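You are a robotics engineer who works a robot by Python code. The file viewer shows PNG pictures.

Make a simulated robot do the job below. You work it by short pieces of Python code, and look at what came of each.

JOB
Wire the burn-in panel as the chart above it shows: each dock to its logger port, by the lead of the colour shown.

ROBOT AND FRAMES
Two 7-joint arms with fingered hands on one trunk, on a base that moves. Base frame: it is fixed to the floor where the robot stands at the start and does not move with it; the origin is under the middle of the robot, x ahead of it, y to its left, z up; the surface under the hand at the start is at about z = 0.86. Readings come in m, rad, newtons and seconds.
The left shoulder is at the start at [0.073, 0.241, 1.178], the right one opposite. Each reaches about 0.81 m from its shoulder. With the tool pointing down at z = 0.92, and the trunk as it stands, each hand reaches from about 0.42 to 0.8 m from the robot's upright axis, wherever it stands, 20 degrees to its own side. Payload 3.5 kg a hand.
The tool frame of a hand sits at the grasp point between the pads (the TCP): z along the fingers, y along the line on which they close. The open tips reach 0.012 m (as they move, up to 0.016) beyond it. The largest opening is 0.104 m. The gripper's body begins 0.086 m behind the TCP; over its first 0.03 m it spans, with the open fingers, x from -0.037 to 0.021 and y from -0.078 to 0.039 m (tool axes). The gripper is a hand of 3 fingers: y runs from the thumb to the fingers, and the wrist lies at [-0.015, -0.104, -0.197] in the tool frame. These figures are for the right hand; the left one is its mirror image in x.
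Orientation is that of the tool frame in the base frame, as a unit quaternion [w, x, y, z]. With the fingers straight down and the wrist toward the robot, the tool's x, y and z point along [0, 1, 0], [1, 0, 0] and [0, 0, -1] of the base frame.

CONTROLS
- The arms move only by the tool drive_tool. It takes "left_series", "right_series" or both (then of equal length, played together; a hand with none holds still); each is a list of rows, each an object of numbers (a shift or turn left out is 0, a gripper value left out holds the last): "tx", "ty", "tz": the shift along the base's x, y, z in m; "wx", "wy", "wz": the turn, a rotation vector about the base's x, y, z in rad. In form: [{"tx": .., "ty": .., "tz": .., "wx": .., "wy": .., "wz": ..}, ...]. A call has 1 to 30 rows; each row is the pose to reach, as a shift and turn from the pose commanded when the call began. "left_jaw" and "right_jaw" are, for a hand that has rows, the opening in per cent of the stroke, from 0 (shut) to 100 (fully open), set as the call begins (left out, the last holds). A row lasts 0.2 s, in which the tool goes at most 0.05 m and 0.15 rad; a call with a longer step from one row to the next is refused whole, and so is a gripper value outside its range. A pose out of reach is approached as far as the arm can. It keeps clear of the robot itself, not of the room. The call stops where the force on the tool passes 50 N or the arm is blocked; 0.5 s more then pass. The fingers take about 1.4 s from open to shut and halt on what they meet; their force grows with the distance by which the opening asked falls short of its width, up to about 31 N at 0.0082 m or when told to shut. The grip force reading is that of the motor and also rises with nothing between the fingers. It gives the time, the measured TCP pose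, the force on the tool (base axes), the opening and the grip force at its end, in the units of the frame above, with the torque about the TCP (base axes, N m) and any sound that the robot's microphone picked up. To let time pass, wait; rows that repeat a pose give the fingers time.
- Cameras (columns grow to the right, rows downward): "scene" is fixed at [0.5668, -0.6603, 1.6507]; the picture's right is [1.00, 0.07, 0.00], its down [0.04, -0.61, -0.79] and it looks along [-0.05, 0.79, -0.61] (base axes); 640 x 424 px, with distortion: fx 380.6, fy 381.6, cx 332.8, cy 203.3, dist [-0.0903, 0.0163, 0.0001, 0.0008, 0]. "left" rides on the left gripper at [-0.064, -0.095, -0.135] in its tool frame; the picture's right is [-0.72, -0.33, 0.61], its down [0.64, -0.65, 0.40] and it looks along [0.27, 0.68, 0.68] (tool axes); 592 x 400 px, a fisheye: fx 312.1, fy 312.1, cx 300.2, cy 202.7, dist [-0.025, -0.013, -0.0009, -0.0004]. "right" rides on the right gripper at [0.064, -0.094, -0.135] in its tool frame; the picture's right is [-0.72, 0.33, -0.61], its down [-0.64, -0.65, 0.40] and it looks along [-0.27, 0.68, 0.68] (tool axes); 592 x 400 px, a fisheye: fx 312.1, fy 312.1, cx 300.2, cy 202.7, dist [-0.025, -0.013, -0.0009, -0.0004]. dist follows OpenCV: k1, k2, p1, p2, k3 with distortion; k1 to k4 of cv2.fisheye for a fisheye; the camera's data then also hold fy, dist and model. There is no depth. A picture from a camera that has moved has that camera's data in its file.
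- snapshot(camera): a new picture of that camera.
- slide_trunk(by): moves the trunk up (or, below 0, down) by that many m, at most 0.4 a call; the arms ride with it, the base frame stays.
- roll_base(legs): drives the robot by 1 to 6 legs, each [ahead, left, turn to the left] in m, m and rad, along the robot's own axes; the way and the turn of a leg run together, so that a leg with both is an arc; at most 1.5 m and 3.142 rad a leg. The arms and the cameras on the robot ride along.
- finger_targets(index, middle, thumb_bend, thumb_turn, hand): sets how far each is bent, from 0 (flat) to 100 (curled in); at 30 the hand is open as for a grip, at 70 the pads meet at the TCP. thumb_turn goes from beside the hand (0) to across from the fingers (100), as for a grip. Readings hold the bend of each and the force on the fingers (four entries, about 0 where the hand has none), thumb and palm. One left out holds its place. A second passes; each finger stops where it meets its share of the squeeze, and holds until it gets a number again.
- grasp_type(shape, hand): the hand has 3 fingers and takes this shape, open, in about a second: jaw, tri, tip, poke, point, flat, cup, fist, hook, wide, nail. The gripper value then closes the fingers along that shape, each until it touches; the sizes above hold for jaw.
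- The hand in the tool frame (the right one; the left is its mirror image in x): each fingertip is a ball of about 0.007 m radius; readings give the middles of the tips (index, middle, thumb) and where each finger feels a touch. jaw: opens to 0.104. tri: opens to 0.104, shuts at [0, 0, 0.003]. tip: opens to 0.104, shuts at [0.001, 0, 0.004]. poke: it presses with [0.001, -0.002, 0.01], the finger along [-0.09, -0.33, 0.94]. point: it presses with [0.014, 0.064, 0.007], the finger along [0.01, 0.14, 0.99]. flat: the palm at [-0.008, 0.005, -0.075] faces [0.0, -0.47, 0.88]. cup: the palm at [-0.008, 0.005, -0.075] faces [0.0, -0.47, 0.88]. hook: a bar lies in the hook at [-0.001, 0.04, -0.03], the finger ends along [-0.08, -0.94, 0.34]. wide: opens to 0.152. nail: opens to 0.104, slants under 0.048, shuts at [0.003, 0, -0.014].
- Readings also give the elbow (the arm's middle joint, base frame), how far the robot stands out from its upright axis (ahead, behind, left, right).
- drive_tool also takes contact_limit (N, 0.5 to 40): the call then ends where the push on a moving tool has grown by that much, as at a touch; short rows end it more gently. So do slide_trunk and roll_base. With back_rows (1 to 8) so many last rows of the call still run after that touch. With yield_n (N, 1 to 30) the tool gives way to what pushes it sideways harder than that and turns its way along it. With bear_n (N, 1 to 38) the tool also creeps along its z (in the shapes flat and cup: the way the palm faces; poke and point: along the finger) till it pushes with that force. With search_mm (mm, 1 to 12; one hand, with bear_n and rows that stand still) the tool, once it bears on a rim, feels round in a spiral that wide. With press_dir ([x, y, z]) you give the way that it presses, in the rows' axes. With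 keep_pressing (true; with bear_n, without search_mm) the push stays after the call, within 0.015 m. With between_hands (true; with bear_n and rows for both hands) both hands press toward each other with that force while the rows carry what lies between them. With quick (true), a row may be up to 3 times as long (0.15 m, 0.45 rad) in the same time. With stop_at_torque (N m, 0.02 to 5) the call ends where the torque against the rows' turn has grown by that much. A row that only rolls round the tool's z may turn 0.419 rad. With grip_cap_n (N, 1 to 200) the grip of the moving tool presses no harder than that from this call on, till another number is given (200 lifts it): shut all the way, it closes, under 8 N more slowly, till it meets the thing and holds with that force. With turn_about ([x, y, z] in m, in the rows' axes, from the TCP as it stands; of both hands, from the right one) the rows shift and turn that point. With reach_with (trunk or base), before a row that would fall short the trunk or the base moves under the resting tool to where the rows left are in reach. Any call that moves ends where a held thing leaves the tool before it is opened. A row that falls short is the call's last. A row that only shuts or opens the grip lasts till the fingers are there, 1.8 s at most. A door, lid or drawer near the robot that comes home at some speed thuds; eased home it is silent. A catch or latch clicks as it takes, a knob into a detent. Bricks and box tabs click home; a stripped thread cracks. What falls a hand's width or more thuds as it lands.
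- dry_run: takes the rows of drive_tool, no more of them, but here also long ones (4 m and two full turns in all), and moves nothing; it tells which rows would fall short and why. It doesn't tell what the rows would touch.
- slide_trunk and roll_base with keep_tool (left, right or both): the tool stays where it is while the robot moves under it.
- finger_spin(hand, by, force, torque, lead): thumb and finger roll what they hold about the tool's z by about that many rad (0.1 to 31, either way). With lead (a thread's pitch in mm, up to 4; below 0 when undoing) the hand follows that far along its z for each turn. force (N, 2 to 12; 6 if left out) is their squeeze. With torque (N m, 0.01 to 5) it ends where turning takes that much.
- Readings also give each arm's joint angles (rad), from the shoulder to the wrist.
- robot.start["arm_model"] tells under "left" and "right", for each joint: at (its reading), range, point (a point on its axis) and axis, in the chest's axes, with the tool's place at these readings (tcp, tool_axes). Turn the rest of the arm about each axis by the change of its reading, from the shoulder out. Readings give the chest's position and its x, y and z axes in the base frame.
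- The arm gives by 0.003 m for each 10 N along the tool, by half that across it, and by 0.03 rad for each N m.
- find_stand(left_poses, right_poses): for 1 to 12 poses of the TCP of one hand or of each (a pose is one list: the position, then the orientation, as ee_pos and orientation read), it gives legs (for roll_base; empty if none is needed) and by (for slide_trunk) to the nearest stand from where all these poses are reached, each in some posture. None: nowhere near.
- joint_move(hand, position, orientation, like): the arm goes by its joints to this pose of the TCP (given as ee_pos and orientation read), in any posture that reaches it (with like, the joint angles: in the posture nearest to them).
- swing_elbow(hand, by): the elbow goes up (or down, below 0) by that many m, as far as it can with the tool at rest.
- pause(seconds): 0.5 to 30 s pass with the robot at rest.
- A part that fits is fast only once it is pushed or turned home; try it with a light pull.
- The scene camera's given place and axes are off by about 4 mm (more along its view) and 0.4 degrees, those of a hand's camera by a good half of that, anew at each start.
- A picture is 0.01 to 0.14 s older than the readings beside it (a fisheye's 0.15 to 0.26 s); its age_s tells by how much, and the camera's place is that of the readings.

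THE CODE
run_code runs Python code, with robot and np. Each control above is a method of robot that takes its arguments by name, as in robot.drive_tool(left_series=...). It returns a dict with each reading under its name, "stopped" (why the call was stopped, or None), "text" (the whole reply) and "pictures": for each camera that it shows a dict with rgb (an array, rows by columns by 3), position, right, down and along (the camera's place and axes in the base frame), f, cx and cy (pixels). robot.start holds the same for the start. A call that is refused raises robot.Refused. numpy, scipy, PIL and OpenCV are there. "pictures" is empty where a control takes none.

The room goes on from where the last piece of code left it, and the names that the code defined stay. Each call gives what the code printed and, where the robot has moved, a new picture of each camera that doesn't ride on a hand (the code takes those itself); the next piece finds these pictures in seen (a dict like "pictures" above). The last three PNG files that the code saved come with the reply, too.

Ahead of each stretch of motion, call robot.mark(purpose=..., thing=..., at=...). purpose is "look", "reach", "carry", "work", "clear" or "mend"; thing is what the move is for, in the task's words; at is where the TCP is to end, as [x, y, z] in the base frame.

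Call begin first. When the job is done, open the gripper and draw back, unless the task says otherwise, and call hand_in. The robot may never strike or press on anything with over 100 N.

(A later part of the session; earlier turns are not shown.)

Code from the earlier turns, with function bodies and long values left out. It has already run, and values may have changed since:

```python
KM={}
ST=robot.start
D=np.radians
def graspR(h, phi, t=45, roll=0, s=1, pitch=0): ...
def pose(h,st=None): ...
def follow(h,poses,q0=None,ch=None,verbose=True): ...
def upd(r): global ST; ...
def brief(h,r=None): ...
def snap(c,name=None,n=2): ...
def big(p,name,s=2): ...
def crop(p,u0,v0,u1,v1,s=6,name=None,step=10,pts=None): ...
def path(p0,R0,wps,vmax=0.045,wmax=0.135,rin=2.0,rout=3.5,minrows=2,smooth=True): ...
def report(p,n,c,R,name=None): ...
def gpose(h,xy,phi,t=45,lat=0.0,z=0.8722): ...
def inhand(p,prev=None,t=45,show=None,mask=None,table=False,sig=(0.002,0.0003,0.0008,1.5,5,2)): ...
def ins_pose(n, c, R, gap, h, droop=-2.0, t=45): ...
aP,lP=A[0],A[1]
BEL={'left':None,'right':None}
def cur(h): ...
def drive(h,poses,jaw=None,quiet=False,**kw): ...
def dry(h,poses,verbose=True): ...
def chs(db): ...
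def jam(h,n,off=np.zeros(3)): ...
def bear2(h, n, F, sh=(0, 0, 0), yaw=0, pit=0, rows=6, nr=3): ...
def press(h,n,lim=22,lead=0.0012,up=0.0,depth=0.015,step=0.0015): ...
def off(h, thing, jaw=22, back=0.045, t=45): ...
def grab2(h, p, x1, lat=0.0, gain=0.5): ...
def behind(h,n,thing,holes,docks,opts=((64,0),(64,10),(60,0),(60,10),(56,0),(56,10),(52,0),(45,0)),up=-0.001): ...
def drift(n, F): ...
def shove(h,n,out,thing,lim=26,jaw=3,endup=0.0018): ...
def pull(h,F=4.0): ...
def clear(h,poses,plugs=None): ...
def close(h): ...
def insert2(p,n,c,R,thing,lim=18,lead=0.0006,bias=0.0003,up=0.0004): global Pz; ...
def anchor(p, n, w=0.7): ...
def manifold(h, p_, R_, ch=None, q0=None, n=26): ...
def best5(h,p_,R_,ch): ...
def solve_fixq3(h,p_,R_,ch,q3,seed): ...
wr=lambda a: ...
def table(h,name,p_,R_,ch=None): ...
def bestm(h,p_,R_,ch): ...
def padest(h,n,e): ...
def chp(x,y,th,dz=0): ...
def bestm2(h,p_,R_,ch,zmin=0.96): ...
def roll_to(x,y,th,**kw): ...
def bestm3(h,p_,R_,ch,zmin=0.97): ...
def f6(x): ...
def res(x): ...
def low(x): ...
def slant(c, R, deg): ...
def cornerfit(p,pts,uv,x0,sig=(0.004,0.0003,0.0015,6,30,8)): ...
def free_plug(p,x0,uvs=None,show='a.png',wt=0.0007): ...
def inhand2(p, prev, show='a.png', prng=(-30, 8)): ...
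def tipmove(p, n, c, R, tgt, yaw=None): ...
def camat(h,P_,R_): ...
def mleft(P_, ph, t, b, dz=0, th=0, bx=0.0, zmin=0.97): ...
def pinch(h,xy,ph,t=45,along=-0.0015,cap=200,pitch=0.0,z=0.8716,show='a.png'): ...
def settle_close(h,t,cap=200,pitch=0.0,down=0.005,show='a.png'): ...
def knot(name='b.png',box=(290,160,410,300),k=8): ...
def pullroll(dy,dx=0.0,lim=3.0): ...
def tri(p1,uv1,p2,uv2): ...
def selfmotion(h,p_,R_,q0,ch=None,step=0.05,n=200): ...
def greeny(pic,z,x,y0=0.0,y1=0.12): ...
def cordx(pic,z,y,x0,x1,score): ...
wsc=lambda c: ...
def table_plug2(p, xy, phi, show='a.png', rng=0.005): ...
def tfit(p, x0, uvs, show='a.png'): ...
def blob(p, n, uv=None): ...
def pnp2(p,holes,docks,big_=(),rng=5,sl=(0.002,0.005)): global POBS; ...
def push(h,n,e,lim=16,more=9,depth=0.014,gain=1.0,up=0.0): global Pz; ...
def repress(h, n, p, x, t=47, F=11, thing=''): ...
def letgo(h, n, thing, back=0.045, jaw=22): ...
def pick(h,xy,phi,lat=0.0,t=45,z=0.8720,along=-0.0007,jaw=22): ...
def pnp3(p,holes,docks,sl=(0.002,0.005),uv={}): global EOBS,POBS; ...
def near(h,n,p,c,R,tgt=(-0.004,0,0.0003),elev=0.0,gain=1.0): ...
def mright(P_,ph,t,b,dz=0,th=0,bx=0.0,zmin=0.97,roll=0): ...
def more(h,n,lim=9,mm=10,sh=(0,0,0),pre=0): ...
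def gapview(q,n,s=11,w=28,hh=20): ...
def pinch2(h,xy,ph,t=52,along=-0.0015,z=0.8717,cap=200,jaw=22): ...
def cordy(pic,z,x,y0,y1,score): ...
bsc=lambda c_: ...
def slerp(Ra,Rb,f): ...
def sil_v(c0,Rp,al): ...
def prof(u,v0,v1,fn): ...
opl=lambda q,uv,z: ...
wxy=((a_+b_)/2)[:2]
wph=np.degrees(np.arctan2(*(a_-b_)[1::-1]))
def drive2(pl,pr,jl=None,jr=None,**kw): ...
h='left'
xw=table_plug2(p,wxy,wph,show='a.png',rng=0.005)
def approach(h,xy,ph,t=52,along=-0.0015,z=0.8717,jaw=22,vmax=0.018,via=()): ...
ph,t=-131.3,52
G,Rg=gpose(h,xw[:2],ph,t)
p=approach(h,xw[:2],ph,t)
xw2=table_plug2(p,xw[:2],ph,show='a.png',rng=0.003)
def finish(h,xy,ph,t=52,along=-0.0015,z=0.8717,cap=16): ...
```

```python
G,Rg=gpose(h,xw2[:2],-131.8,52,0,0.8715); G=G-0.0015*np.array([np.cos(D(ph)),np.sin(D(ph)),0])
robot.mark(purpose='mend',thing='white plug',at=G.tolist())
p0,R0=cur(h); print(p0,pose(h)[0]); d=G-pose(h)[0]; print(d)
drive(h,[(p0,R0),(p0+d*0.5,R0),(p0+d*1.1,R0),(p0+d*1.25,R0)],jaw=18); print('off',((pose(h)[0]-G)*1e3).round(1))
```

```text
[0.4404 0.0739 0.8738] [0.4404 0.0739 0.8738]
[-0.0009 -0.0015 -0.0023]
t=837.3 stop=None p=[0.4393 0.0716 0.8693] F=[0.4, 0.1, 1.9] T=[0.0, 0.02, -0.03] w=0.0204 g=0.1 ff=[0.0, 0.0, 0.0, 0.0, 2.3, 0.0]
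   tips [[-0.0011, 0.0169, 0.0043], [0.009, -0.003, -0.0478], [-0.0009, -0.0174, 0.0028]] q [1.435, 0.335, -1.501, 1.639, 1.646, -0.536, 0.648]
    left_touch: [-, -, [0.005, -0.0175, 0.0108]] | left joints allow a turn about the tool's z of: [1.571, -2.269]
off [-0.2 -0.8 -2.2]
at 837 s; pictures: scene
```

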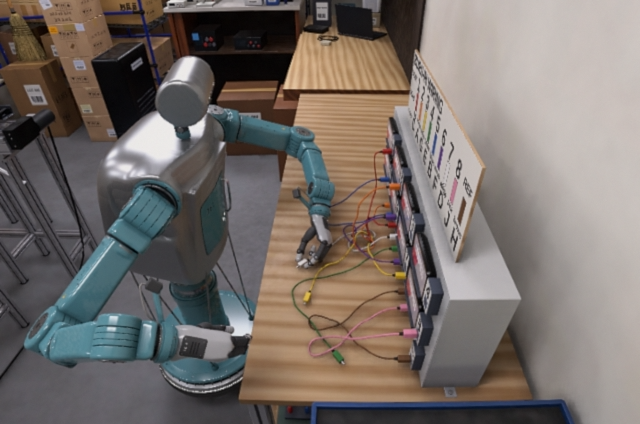

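```python
p=snap(h); xw3=table_plug2(p,xw2[:2],ph,show='b.png',rng=0.003)
G,Rg=gpose(h,xw3[:2],-131.8,52,0,0.8705); G=G-0.0015*np.array([np.cos(D(ph)),np.sin(D(ph)),0]); d=G-pose(h)[0]; print(d)
if np.abs(d[:2]).max()<0.0025:
    r=upd(robot.drive_tool(left_series=[dict(tx=d[0]*0.6,ty=d[1]*0.6,tz=0.0012)]*4,left_jaw=0,grip_cap_n=16)); brief(h); BEL[h]=None
    p=snap(h); c,R,xh,_=inhand(p,np.r_[0.0148,0,-0.0015,0,D(7),0],show='a.png',sig=(0.003,0.0004,0.001,3,2,3))
```

```text
[(-30, 0.68), (-15, 0.7), (0, 0.7), (15, 0.68), (30, 0.7), (45, 0.67)]
plug centre [0.4372 0.0693] phi,roll,pitch [-133.7    7.1   -1.5] rms 1.12 n 25
[ 0.0012 -0.0001  0.0012]
t=838.6 stop=None p=[0.4398 0.0708 0.871 ] F=[0.7, -0.2, 0.2] T=[0.01, 0.0, 0.03] w=0.0108 g=7.5 ff=[6.4, 0.0, 0.0, 0.0, 6.5, 0.0]
   tips [[-0.0013, 0.0111, 0.005], [0.0091, -0.0022, -0.0512], [-0.001, -0.0128, 0.003]] q [1.435, 0.333, -1.499, 1.637, 1.646, -0.536, 0.648]
    left_mean force: [-0.3, 0.38, 0.52] | left_touch: [[-0.0009, 0.0058, 0.0044], -, [-0.0018, -0.0067, 0.0033]] | right_mean force: [0.23, -0.12, -0.23] | left joints allow a turn about the tool's z of: [1.396, -2.269]
in hand: mm [11.83 -0.27 -2.29] deg [-3.6  6.2 -1.1] sd [0.24 0.33 0.41] [0.9 1.1 1.7] rms 0.96 n 22 tip(a,l,up) [24.6 -2.3 -6.5]
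at 839 s; pictures: scene, b.png, a.png
```

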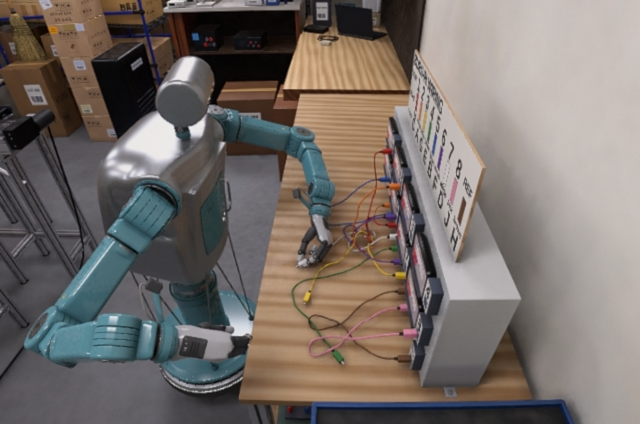

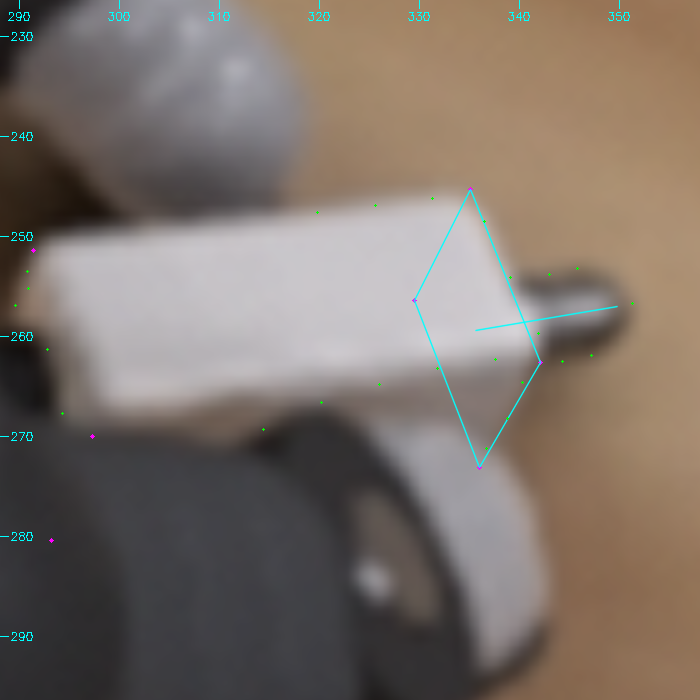

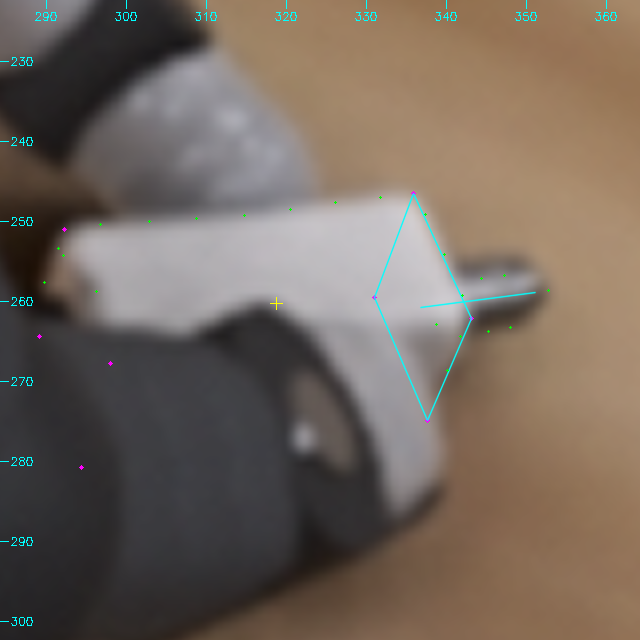

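```python
p0,R0=cur(h); R1=graspR(h,-108,52); P1=np.array([0.505,0.02,0.915])
pa=[(p0+[0,0,0.002],R0),(p0+[0,0,0.005],R0)]+path(p0+[0,0,0.005],R0,[(p0+[0.008,-0.005,0.025],slerp(R0,R1,0.15)),(P1,R1)],vmax=0.015,rin=1)
r=dry(h,pa); follow(h,pa); print(len(pa))
if 'every row' in r['text']:
    robot.mark(purpose='carry',thing='white plug',at=P1.tolist())
    drive(h,pa,jaw=0,grip_cap_n=18); p=snap(h); c,R,xh,_=inhand2(p,xh); print(ST[h+'_elbow'])
    s=snap('scene',n=5); crop(s,290,190,420,310,s=8,name='b.png')
```

```text
every row is in reach
  max err 0.0000 min margin 0.53 end q [ 1.28  0.13 -1.19  1.61  0.82 -0.82  1.38] elbow [0.363 0.464 0.959]
12
t=841.3 stop=None p=[0.5038 0.0193 0.9155] F=[0.3, 0.3, -0.9] T=[-0.01, 0.01, -0.02] w=0.011 g=8.0 ff=[6.7, 0.0, 0.0, 0.0, 6.6, 0.0]
   tips [[-0.0013, 0.0111, 0.005], [0.0085, -0.0024, -0.0582], [-0.0018, -0.0121, 0.0022]] q [1.487, 0.18, -1.443, 1.618, 0.859, -0.663, 1.606]
    left_touch: [[-0.0015, 0.0058, 0.0042], -, [-0.0017, -0.0068, 0.0033]] | left joints allow a turn about the tool's z of: [1.745, -1.745]
coarse 0.73 [-4.  3. -1.]
in hand: mm [11.62 -0.43 -2.73] deg [-3.3  4.5 -1.2] sd [0.17 0.24 0.31] [1.  1.2 1.5] rms 0.86 n 22 tip(a,l,up) [24.5 -2.2 -5.9]
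[0.3831, 0.4793, 1.0135]
at 842 s; pictures: scene, a.png, b.png
```

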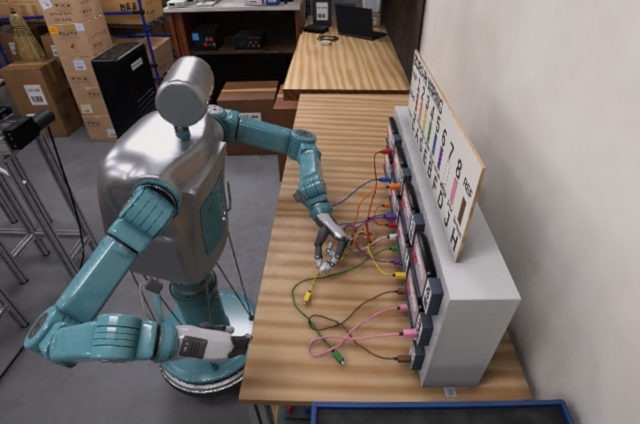

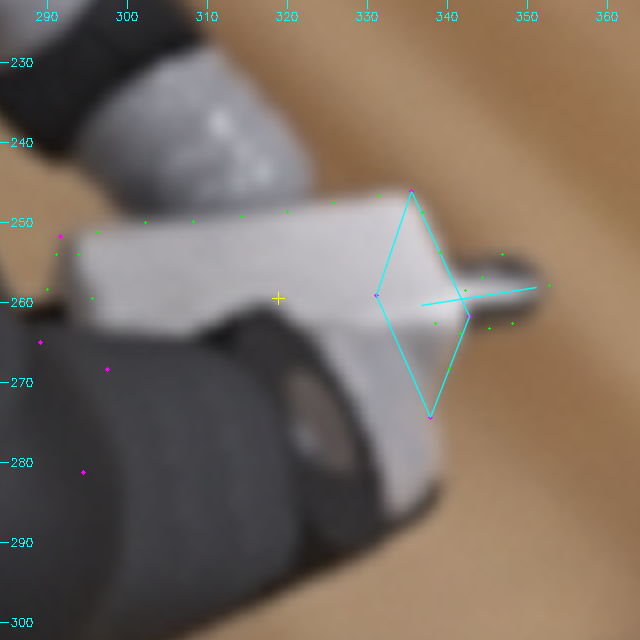

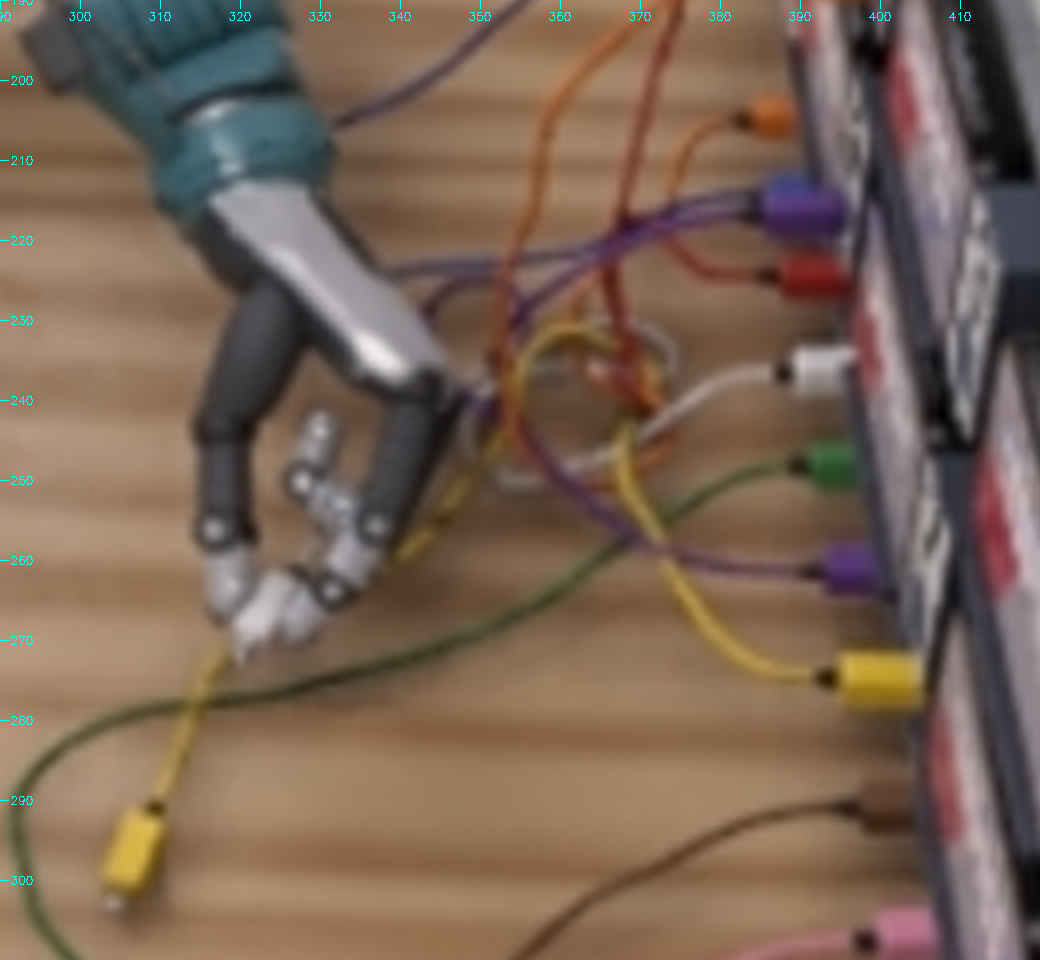

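```python
r=upd(robot.drive_tool(left_series=[dict(tz=0.0)],left_jaw=4,grip_cap_n=18)); brief(h)
p=snap(h); c,R,xh,_=inhand2(p,xh)
```

```text
t=841.9 stop=None p=[0.5037 0.0193 0.9155] F=[-0.4, 0.3, -0.4] T=[-0.03, 0.01, 0.03] w=0.0098 g=7.9 ff=[6.6, 0.0, 0.0, 0.1, 6.6, 0.1]
   tips [[-0.0013, 0.0111, 0.005], [0.0088, -0.0016, -0.0587], [-0.0012, -0.013, 0.0025]] q [1.487, 0.18, -1.443, 1.618, 0.859, -0.661, 1.606]
    left_mean force: [0.23, 0.21, -0.28] | left_touch: [[-0.0011, 0.006, 0.0043], -, [-0.0013, -0.007, 0.0029]] | right_mean force: [-0.05, 0.32, -0.67] | left joints allow a turn about the tool's z of: [1.745, -1.745]
coarse 0.72 [-3.  5. -1.]
in hand: mm [12.   -0.34 -2.33] deg [-2.3  4.  -0.6] sd [0.16 0.24 0.31] [0.9 1.1 1.5] rms 0.64 n 19 tip(a,l,up) [24.7 -2.  -5.6]
at 842 s; pictures: scene, a.png
```

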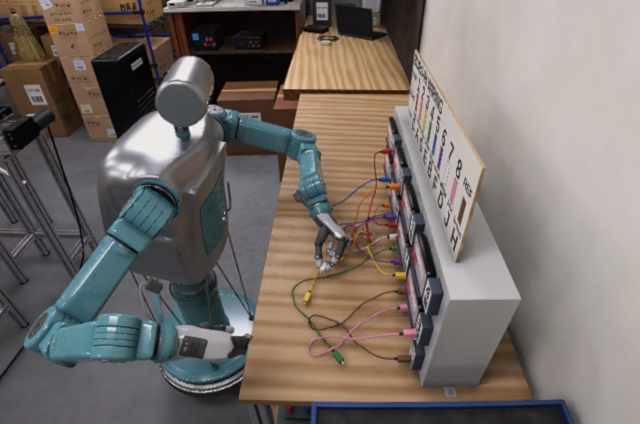

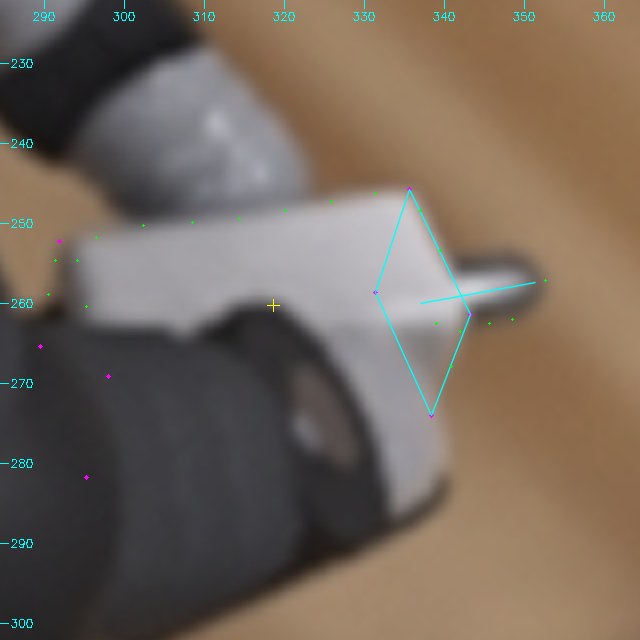

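```python
robot.mark(purpose='carry',thing='white plug',at=[0.504,-0.10,0.915])
b=ST['robot x, y, heading']; r=roll_to(b[0],b[1]-0.12,0,contact_limit=3.0); brief(h)
p=snap(h); c,R,xh,_=inhand2(p,xh); s=snap('scene',n=5); crop(s,290,190,420,320,s=8,name='b.png')
```

```text
base [-0.0074, 0.0918, -0.001] None L [0.5029, -0.101, 0.9154] R [0.3598, -0.3788, 1.0079] []
t=844.9 stop=None p=[ 0.5029 -0.101   0.9154] F=[-0.2, 0.7, 0.2] T=[-0.01, 0.02, 0.02] w=0.0098 g=8.1 ff=[6.5, 0.0, 0.0, 0.0, 6.6, 0.0]
   tips [[-0.0013, 0.0111, 0.005], [0.0088, -0.0016, -0.0587], [-0.0012, -0.013, 0.0025]] q [1.487, 0.18, -1.443, 1.618, 0.859, -0.661, 1.604]
    left_touch: [[-0.0011, 0.0059, 0.0035], -, [-0.0014, -0.0067, 0.003]]
coarse 0.76 [-2.  4. -1.]
in hand: mm [12.3  -0.34 -2.37] deg [-0.9  5.1 -1.8] sd [0.18 0.24 0.31] [0.8 1.  1.3] rms 0.85 n 23 tip(a,l,up) [24.9 -1.4 -5.9]
at 845 s; pictures: scene, a.png, b.png
```

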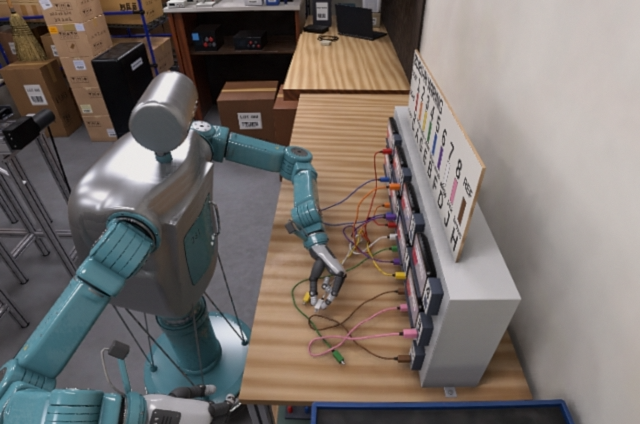

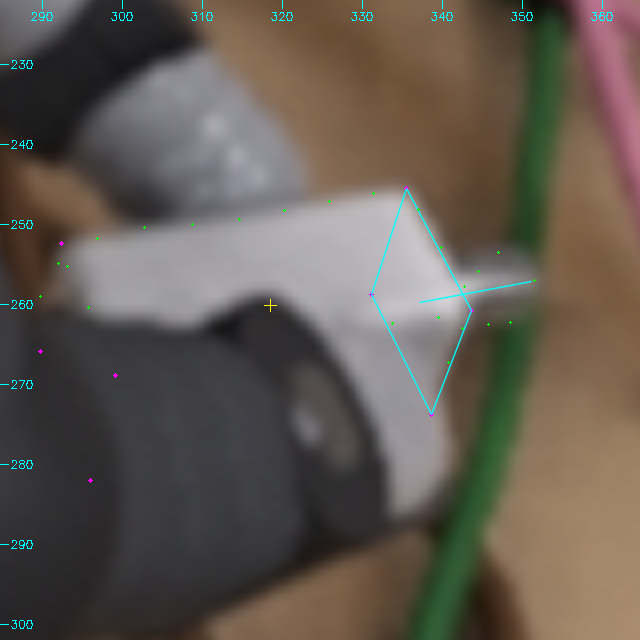

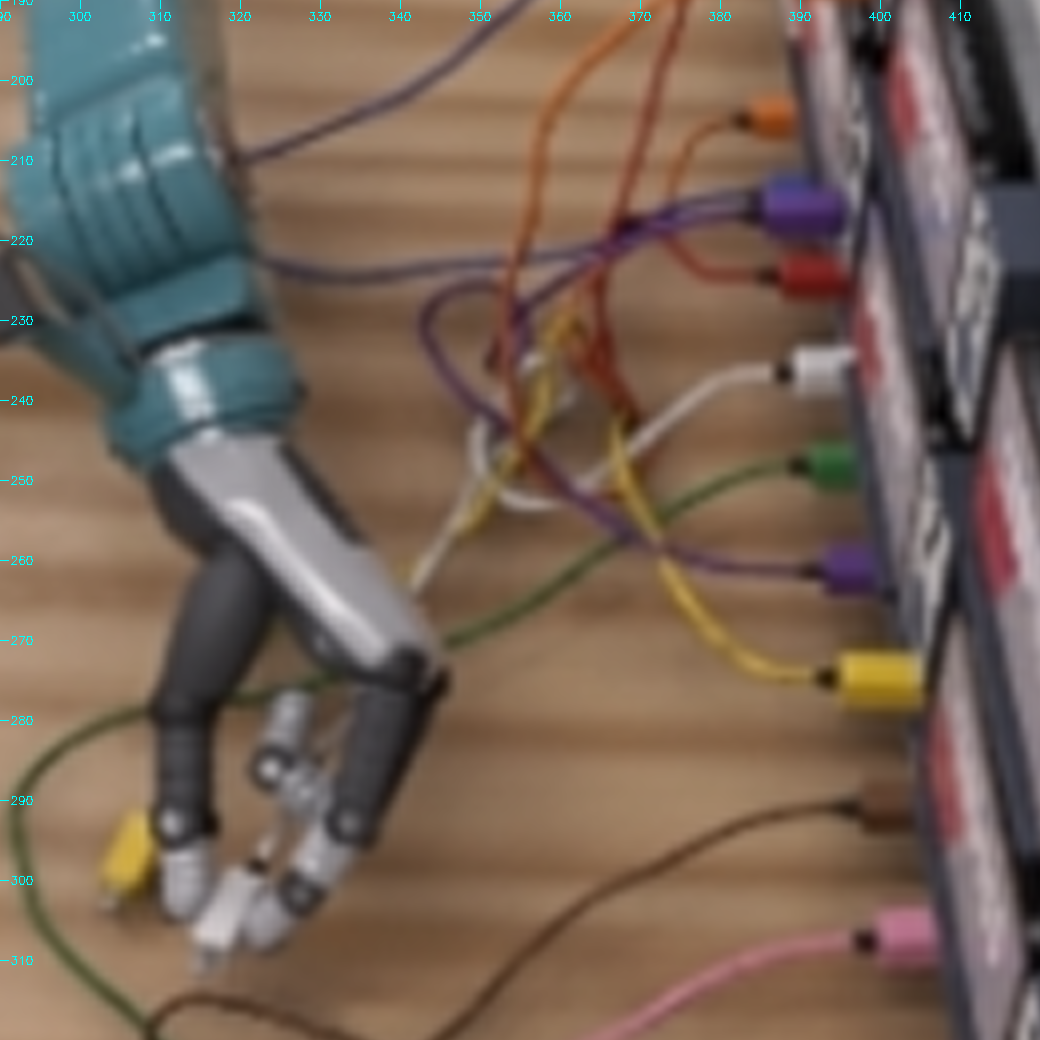

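```python
b=ST['robot x, y, heading']; r=roll_to(b[0],b[1]-0.03,0,contact_limit=2.5); brief(h)
s=snap('scene',n=5); crop(s,330,210,410,290,s=12,name='b.png')
for bb in (-0.1,-0.14,-0.18): print(bb,mleft(pose(h)[0],-108,52,bb))
```

```text
base [-0.0052, 0.0597, -0.001] None L [0.5032, -0.1326, 0.9144] R [0.3612, -0.409, 1.008] []
t=846.2 stop=None p=[ 0.5032 -0.1326  0.9144] F=[-0.6, 0.6, -0.6] T=[0.0, -0.03, 0.0] w=0.0098 g=7.9 ff=[6.6, 0.1, 0.0, 0.0, 6.7, 0.0]
   tips [[-0.0013, 0.0111, 0.005], [0.0088, -0.0016, -0.0587], [-0.0012, -0.013, 0.0025]] q [1.487, 0.182, -1.443, 1.618, 0.86, -0.661, 1.604]
    left_touch: [[-0.0008, 0.0058, 0.0036], -, [-0.0011, -0.0074, 0.0029]]
-0.1 0.57 [ 1.85  0.66 -1.9   1.95 -2.2   0.27 -1.38] el [ 0.35 -0.3   1.11]
-0.14 0.54 [ 1.37  0.8  -1.3   1.98 -1.87  0.59 -2.  ] el [ 0.31 -0.3   1.01]
-0.18 0.52 [ 1.13  0.85 -1.    1.99 -1.76  0.73 -2.22] el [ 0.28 -0.27  0.98]
at 846 s; pictures: scene, b.png
```

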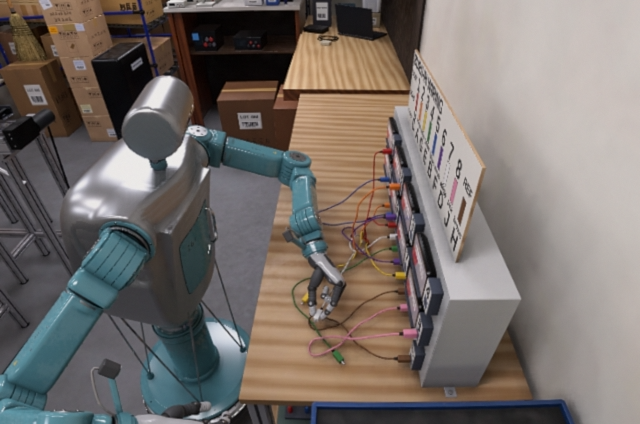

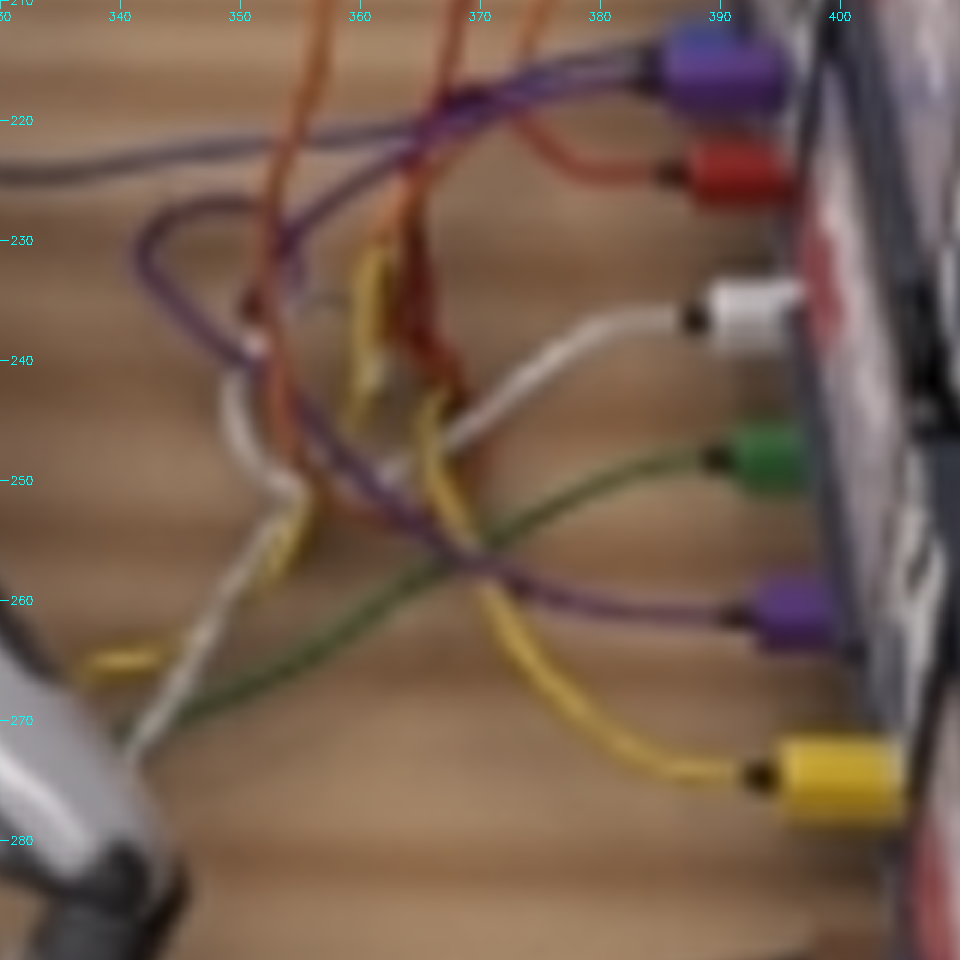

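```python
robot.mark(purpose='carry',thing='white plug',at=[0.503,-0.133,0.915])
r=roll_to(-0.008,-0.145,0,keep_tool='left'); brief(h); print(ST['left_elbow'],ST['right_elbow'])
p=snap(h); c,R,xh,_=inhand2(p,xh); big(p,'b.png')
```

```text
base [-0.011, -0.1435, -0.002] None L [0.503, -0.1313, 0.915] R [0.3567, -0.6143, 1.009] []
t=851.1 stop=None p=[ 0.503  -0.1313  0.915 ] F=[-0.2, 1.1, 0.7] T=[0.04, 0.01, -0.03] w=0.0103 g=8.1 ff=[6.9, 0.0, 0.0, 0.0, 7.0, 0.0]
   tips [[-0.0013, 0.0111, 0.005], [0.0088, -0.0016, -0.0587], [-0.0009, -0.0118, 0.0027]] q [1.534, 0.817, -1.496, 1.95, 1.34, -0.48, 1.154]
    left_touch: [[-0.001, 0.0058, 0.0041], -, [-0.0005, -0.007, 0.0038]]
[0.3115, 0.2977, 1.0442] [-0.014, -0.6482, 0.9942]
coarse 0.70 [-1. 11. -2.]
in hand: mm [11.83 -0.34 -2.32] deg [-0.2  6.8 -1. ] sd [0.21 0.24 0.31] [1.  1.2 1.7] rms 1.04 n 20 tip(a,l,up) [24.3 -0.9 -6.9]
at 851 s; pictures: scene, a.png, b.png
```

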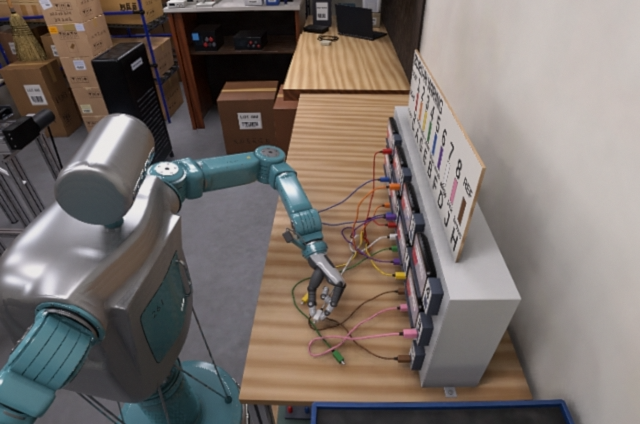

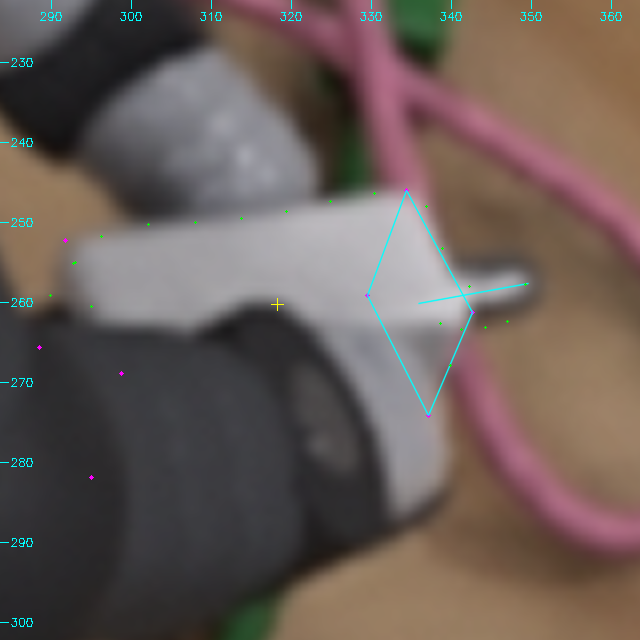

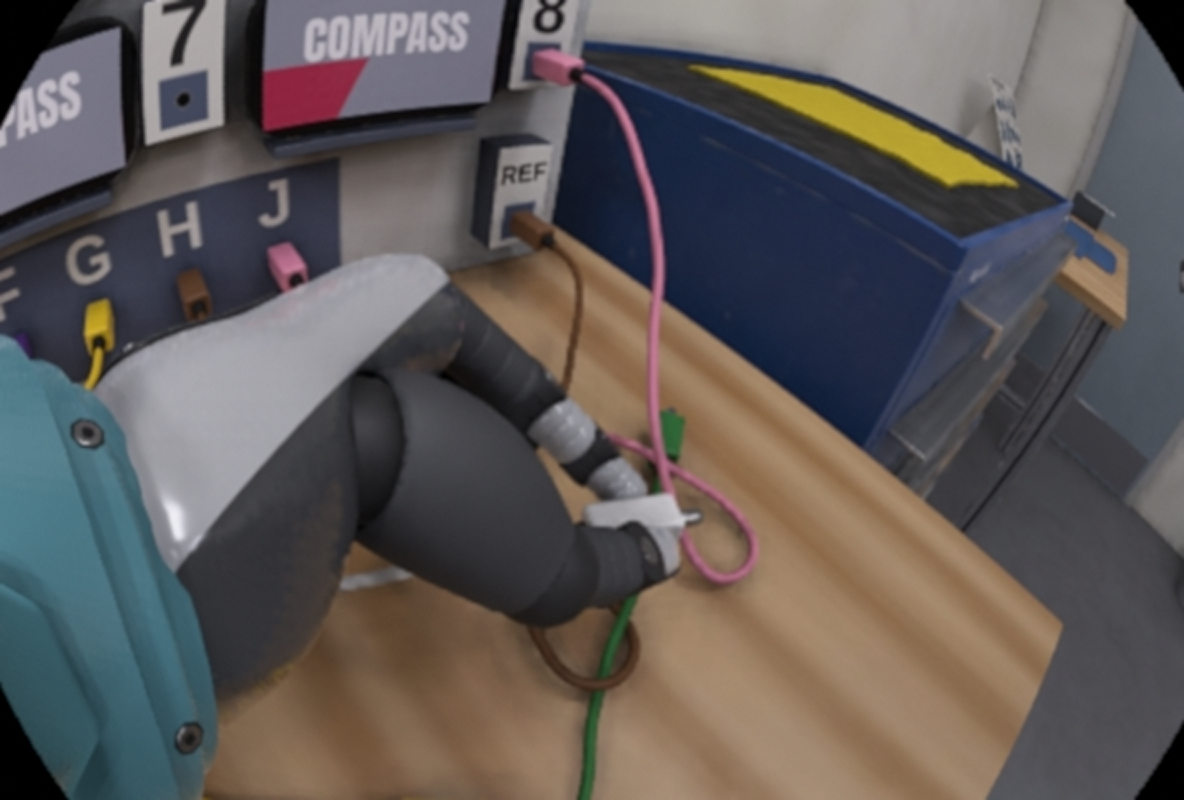

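```python
n='7'; Pi,Ri=ins_pose(n,c,R,0.012,h,droop=-4); p0,R0=cur(h); print(Pi)
via=[(np.array([0.565,-0.088,0.955]),slerp(R0,Ri,0.28)),(np.array([0.615,-0.055,0.992]),slerp(R0,Ri,0.72))]
pa=path(p0,R0,via+[(Pi-0.02*aP+[0,0,0.005],Ri),(Pi,Ri)],vmax=0.022); print(len(pa)); follow(h,pa); r=dry(h,pa+[ins_pose(n,c,R,-0.014,h,droop=-4)])
```

```text
[ 0.6631 -0.0448  0.9998]
19
  max err 0.0001 min margin 0.03 end q [ 1.17 -0.35 -0.45  1.31 -0.89 -1.91  1.99] elbow [ 0.333 -0.019  0.959]
every row is in reach
at 851 s; pictures: scene
```

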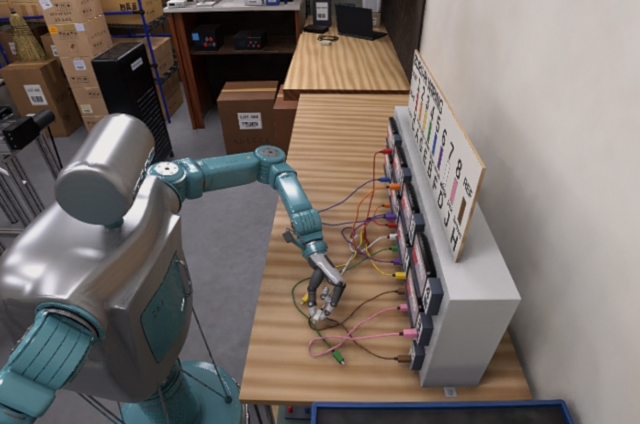

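```python
robot.mark(purpose='carry',thing='white plug',at=Pi.tolist()); drive(h,pa); print(ST['left_elbow'])
p=snap(h); c,R,xh,_=inhand2(p,xh); big(p,'b.png'); s=snap('scene',n=4); crop(s,310,200,440,320,s=8,name='c.png')
```

```text
t=855.4 stop=None p=[ 0.6632 -0.0455  0.9984] F=[-0.5, 0.6, -0.7] T=[0.0, -0.03, -0.02] w=0.0109 g=8.1 ff=[6.8, 0.0, 0.0, 0.1, 6.4, 0.1]
   tips [[-0.0013, 0.0111, 0.005], [0.0086, -0.0023, -0.0592], [-0.0009, -0.0118, 0.0027]] q [1.909, 0.08, -1.681, 1.314, 0.775, -1.96, 2.974]
    left_touch: [[-0.0009, 0.0061, 0.0035], -, [-0.0011, -0.0078, 0.0026]] | left joints allow a turn about the tool's z of: [6.283, 0.0]
[0.3923, 0.0918, 1.1356]
coarse 0.72 [-0.  1. -1.]
in hand: mm [12.5  -0.26 -2.08] deg [-2.2  0.9 -0.8] sd [0.16 0.24 0.32] [0.9 1.2 1.4] rms 0.91 n 22 tip(a,l,up) [25.2 -1.7 -4.1]
at 855 s; pictures: scene, a.png, b.png, c.png
```

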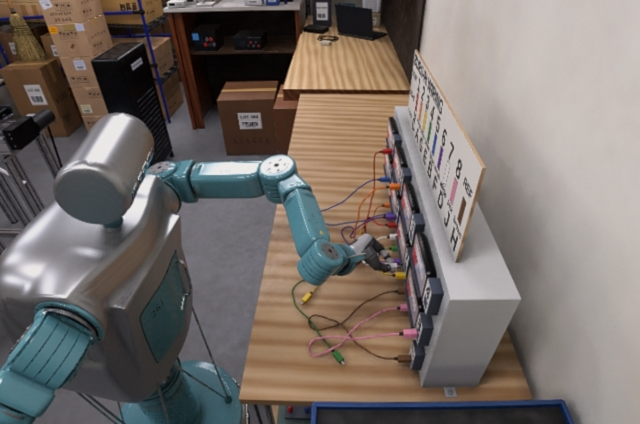

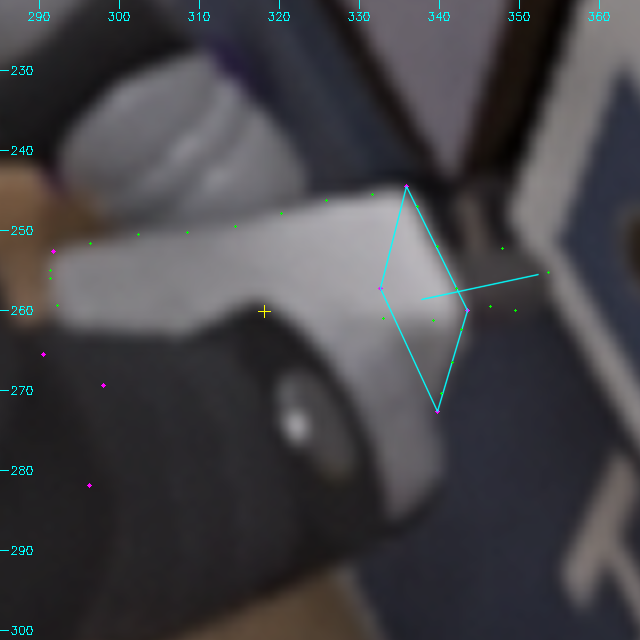

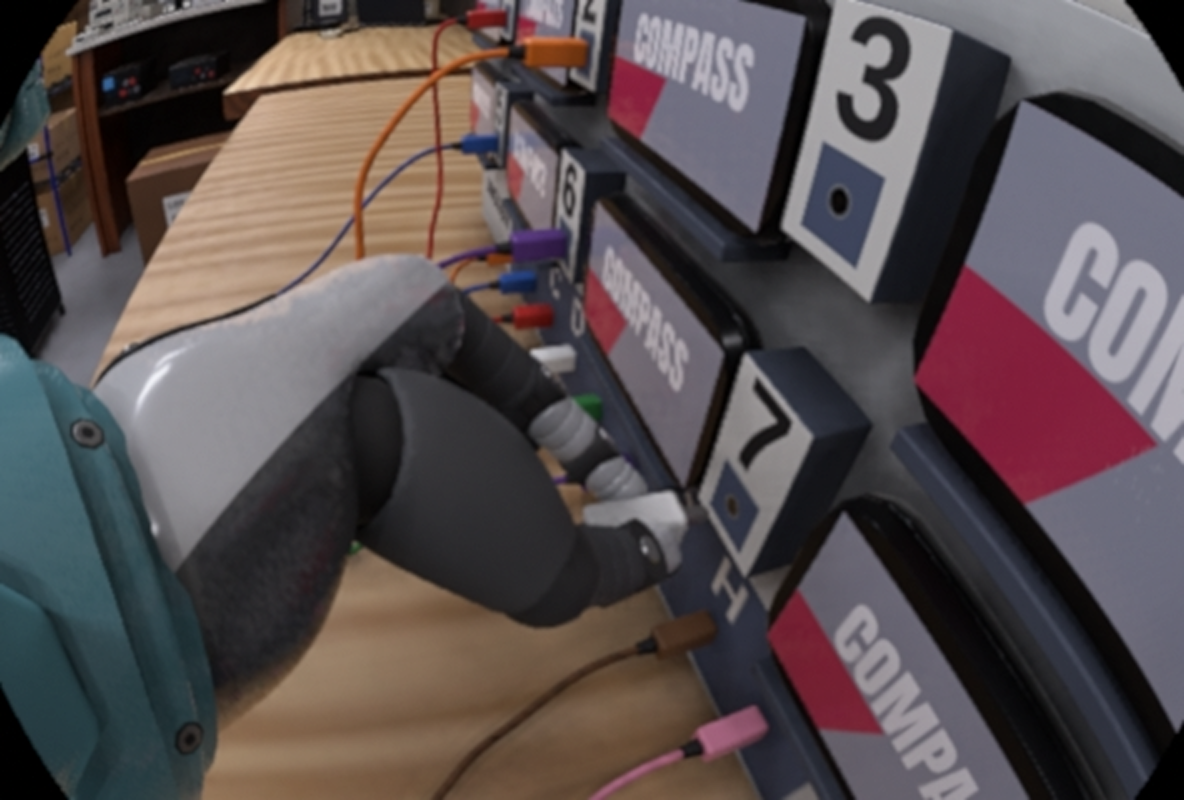

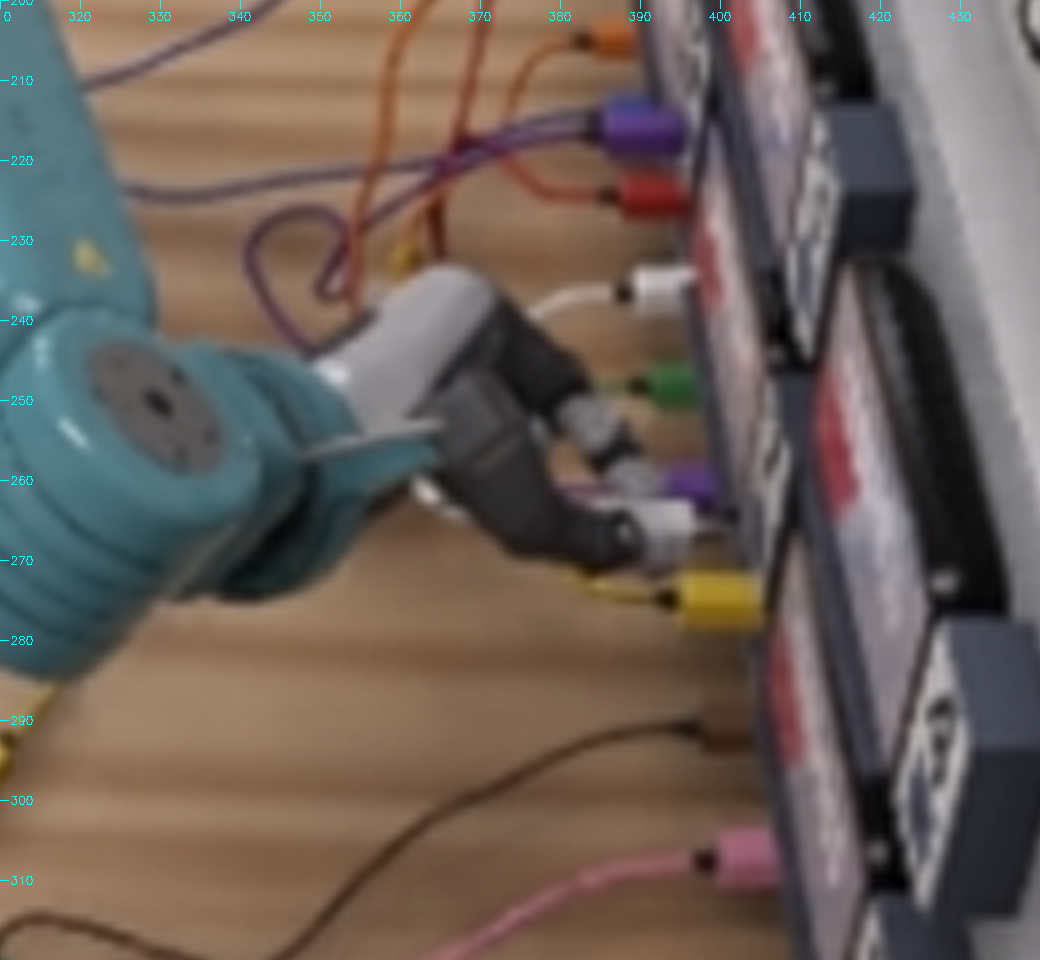

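```python
pnp3(p,['7','3'],['7','3']); e,a,tp,tR=report(p,n,c,R,'a.png'); print(KM['left']['rng'].round(2))
```

```text
pnp L354 [('7', [0.3, -0.0]), ('3', [0.3, 0.5])] edges 38 rms 0.42 slack [-0.7 -0.8  1.5  2.4  0.7 -0.3]
tip - socket (a,l,up) mm [-11.24  -1.33   2.49] yaw,elev deg [-2.6  2.1] | vision tool - reading mm [0.  0.4 1.6]
[[-1.15  2.97]
 [-0.4   2.57]
 [-2.57  2.57]
 [ 0.03  2.51]
 [-2.86  2.86]
 [-2.01  2.01]
 [-3.    3.  ]]
at 855 s; pictures: a.png
```

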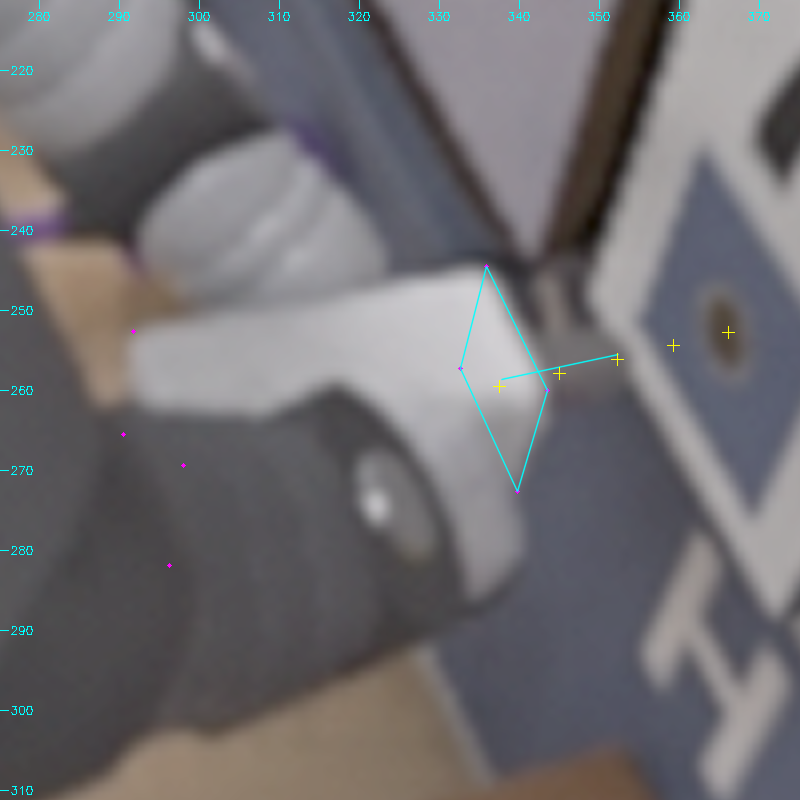

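```python
robot.mark(purpose='work',thing='white plug into dock 7',at=(pose(h)[0]+aP*0.021).tolist())
p=near(h,n,p,c,R,tgt=(-0.005,0.0002,0.0005),gain=0.8); c,R,xh,_=inhand(p,xh,show='b.png',sig=(0.001,0.0003,0.0006,2,4,2)); pnp3(p,['7','3'],['7','3']); e,a,tp,tR=report(p,n,c,R,'a.png')
```

```text
t=856.2 stop=None p=[ 0.6687 -0.0442  0.9996] F=[-0.4, 0.0, 0.1] T=[0.02, -0.01, 0.01] w=0.0109 g=8.5 ff=[6.7, 0.0, 0.1, 0.1, 6.4, 0.1]
   tips [[-0.0013, 0.0111, 0.005], [0.0086, -0.0023, -0.0592], [-0.0009, -0.0118, 0.0027]] q [1.908, 0.042, -1.672, 1.215, 0.791, -1.96, 2.939]
    left_touch: [[-0.0009, 0.0056, 0.0033], -, [-0.0028, -0.007, 0.0032]] | left joints allow a turn about the tool's z of: [6.283, -0.175]
in hand: mm [12.12 -0.3  -2.38] deg [-3.7 -0.3 -1.8] sd [0.15 0.24 0.31] [1.1 1.4 1.5] rms 0.89 n 20 tip(a,l,up) [25.1 -2.3 -3.8]
pnp L356 [('7', [0.5, 0.1]), ('3', [0.4, 0.3])] edges 35 rms 0.55 slack [-1.9 -1.  -0.3 -2.3  6.7 -1.6]
tip - socket (a,l,up) mm [-6.34 -1.2   1.53] yaw,elev deg [-2.1  1.8] | vision tool - reading mm [-0.5 -0.8 -0.2]
at 856 s; pictures: scene, b.png, a.png
```

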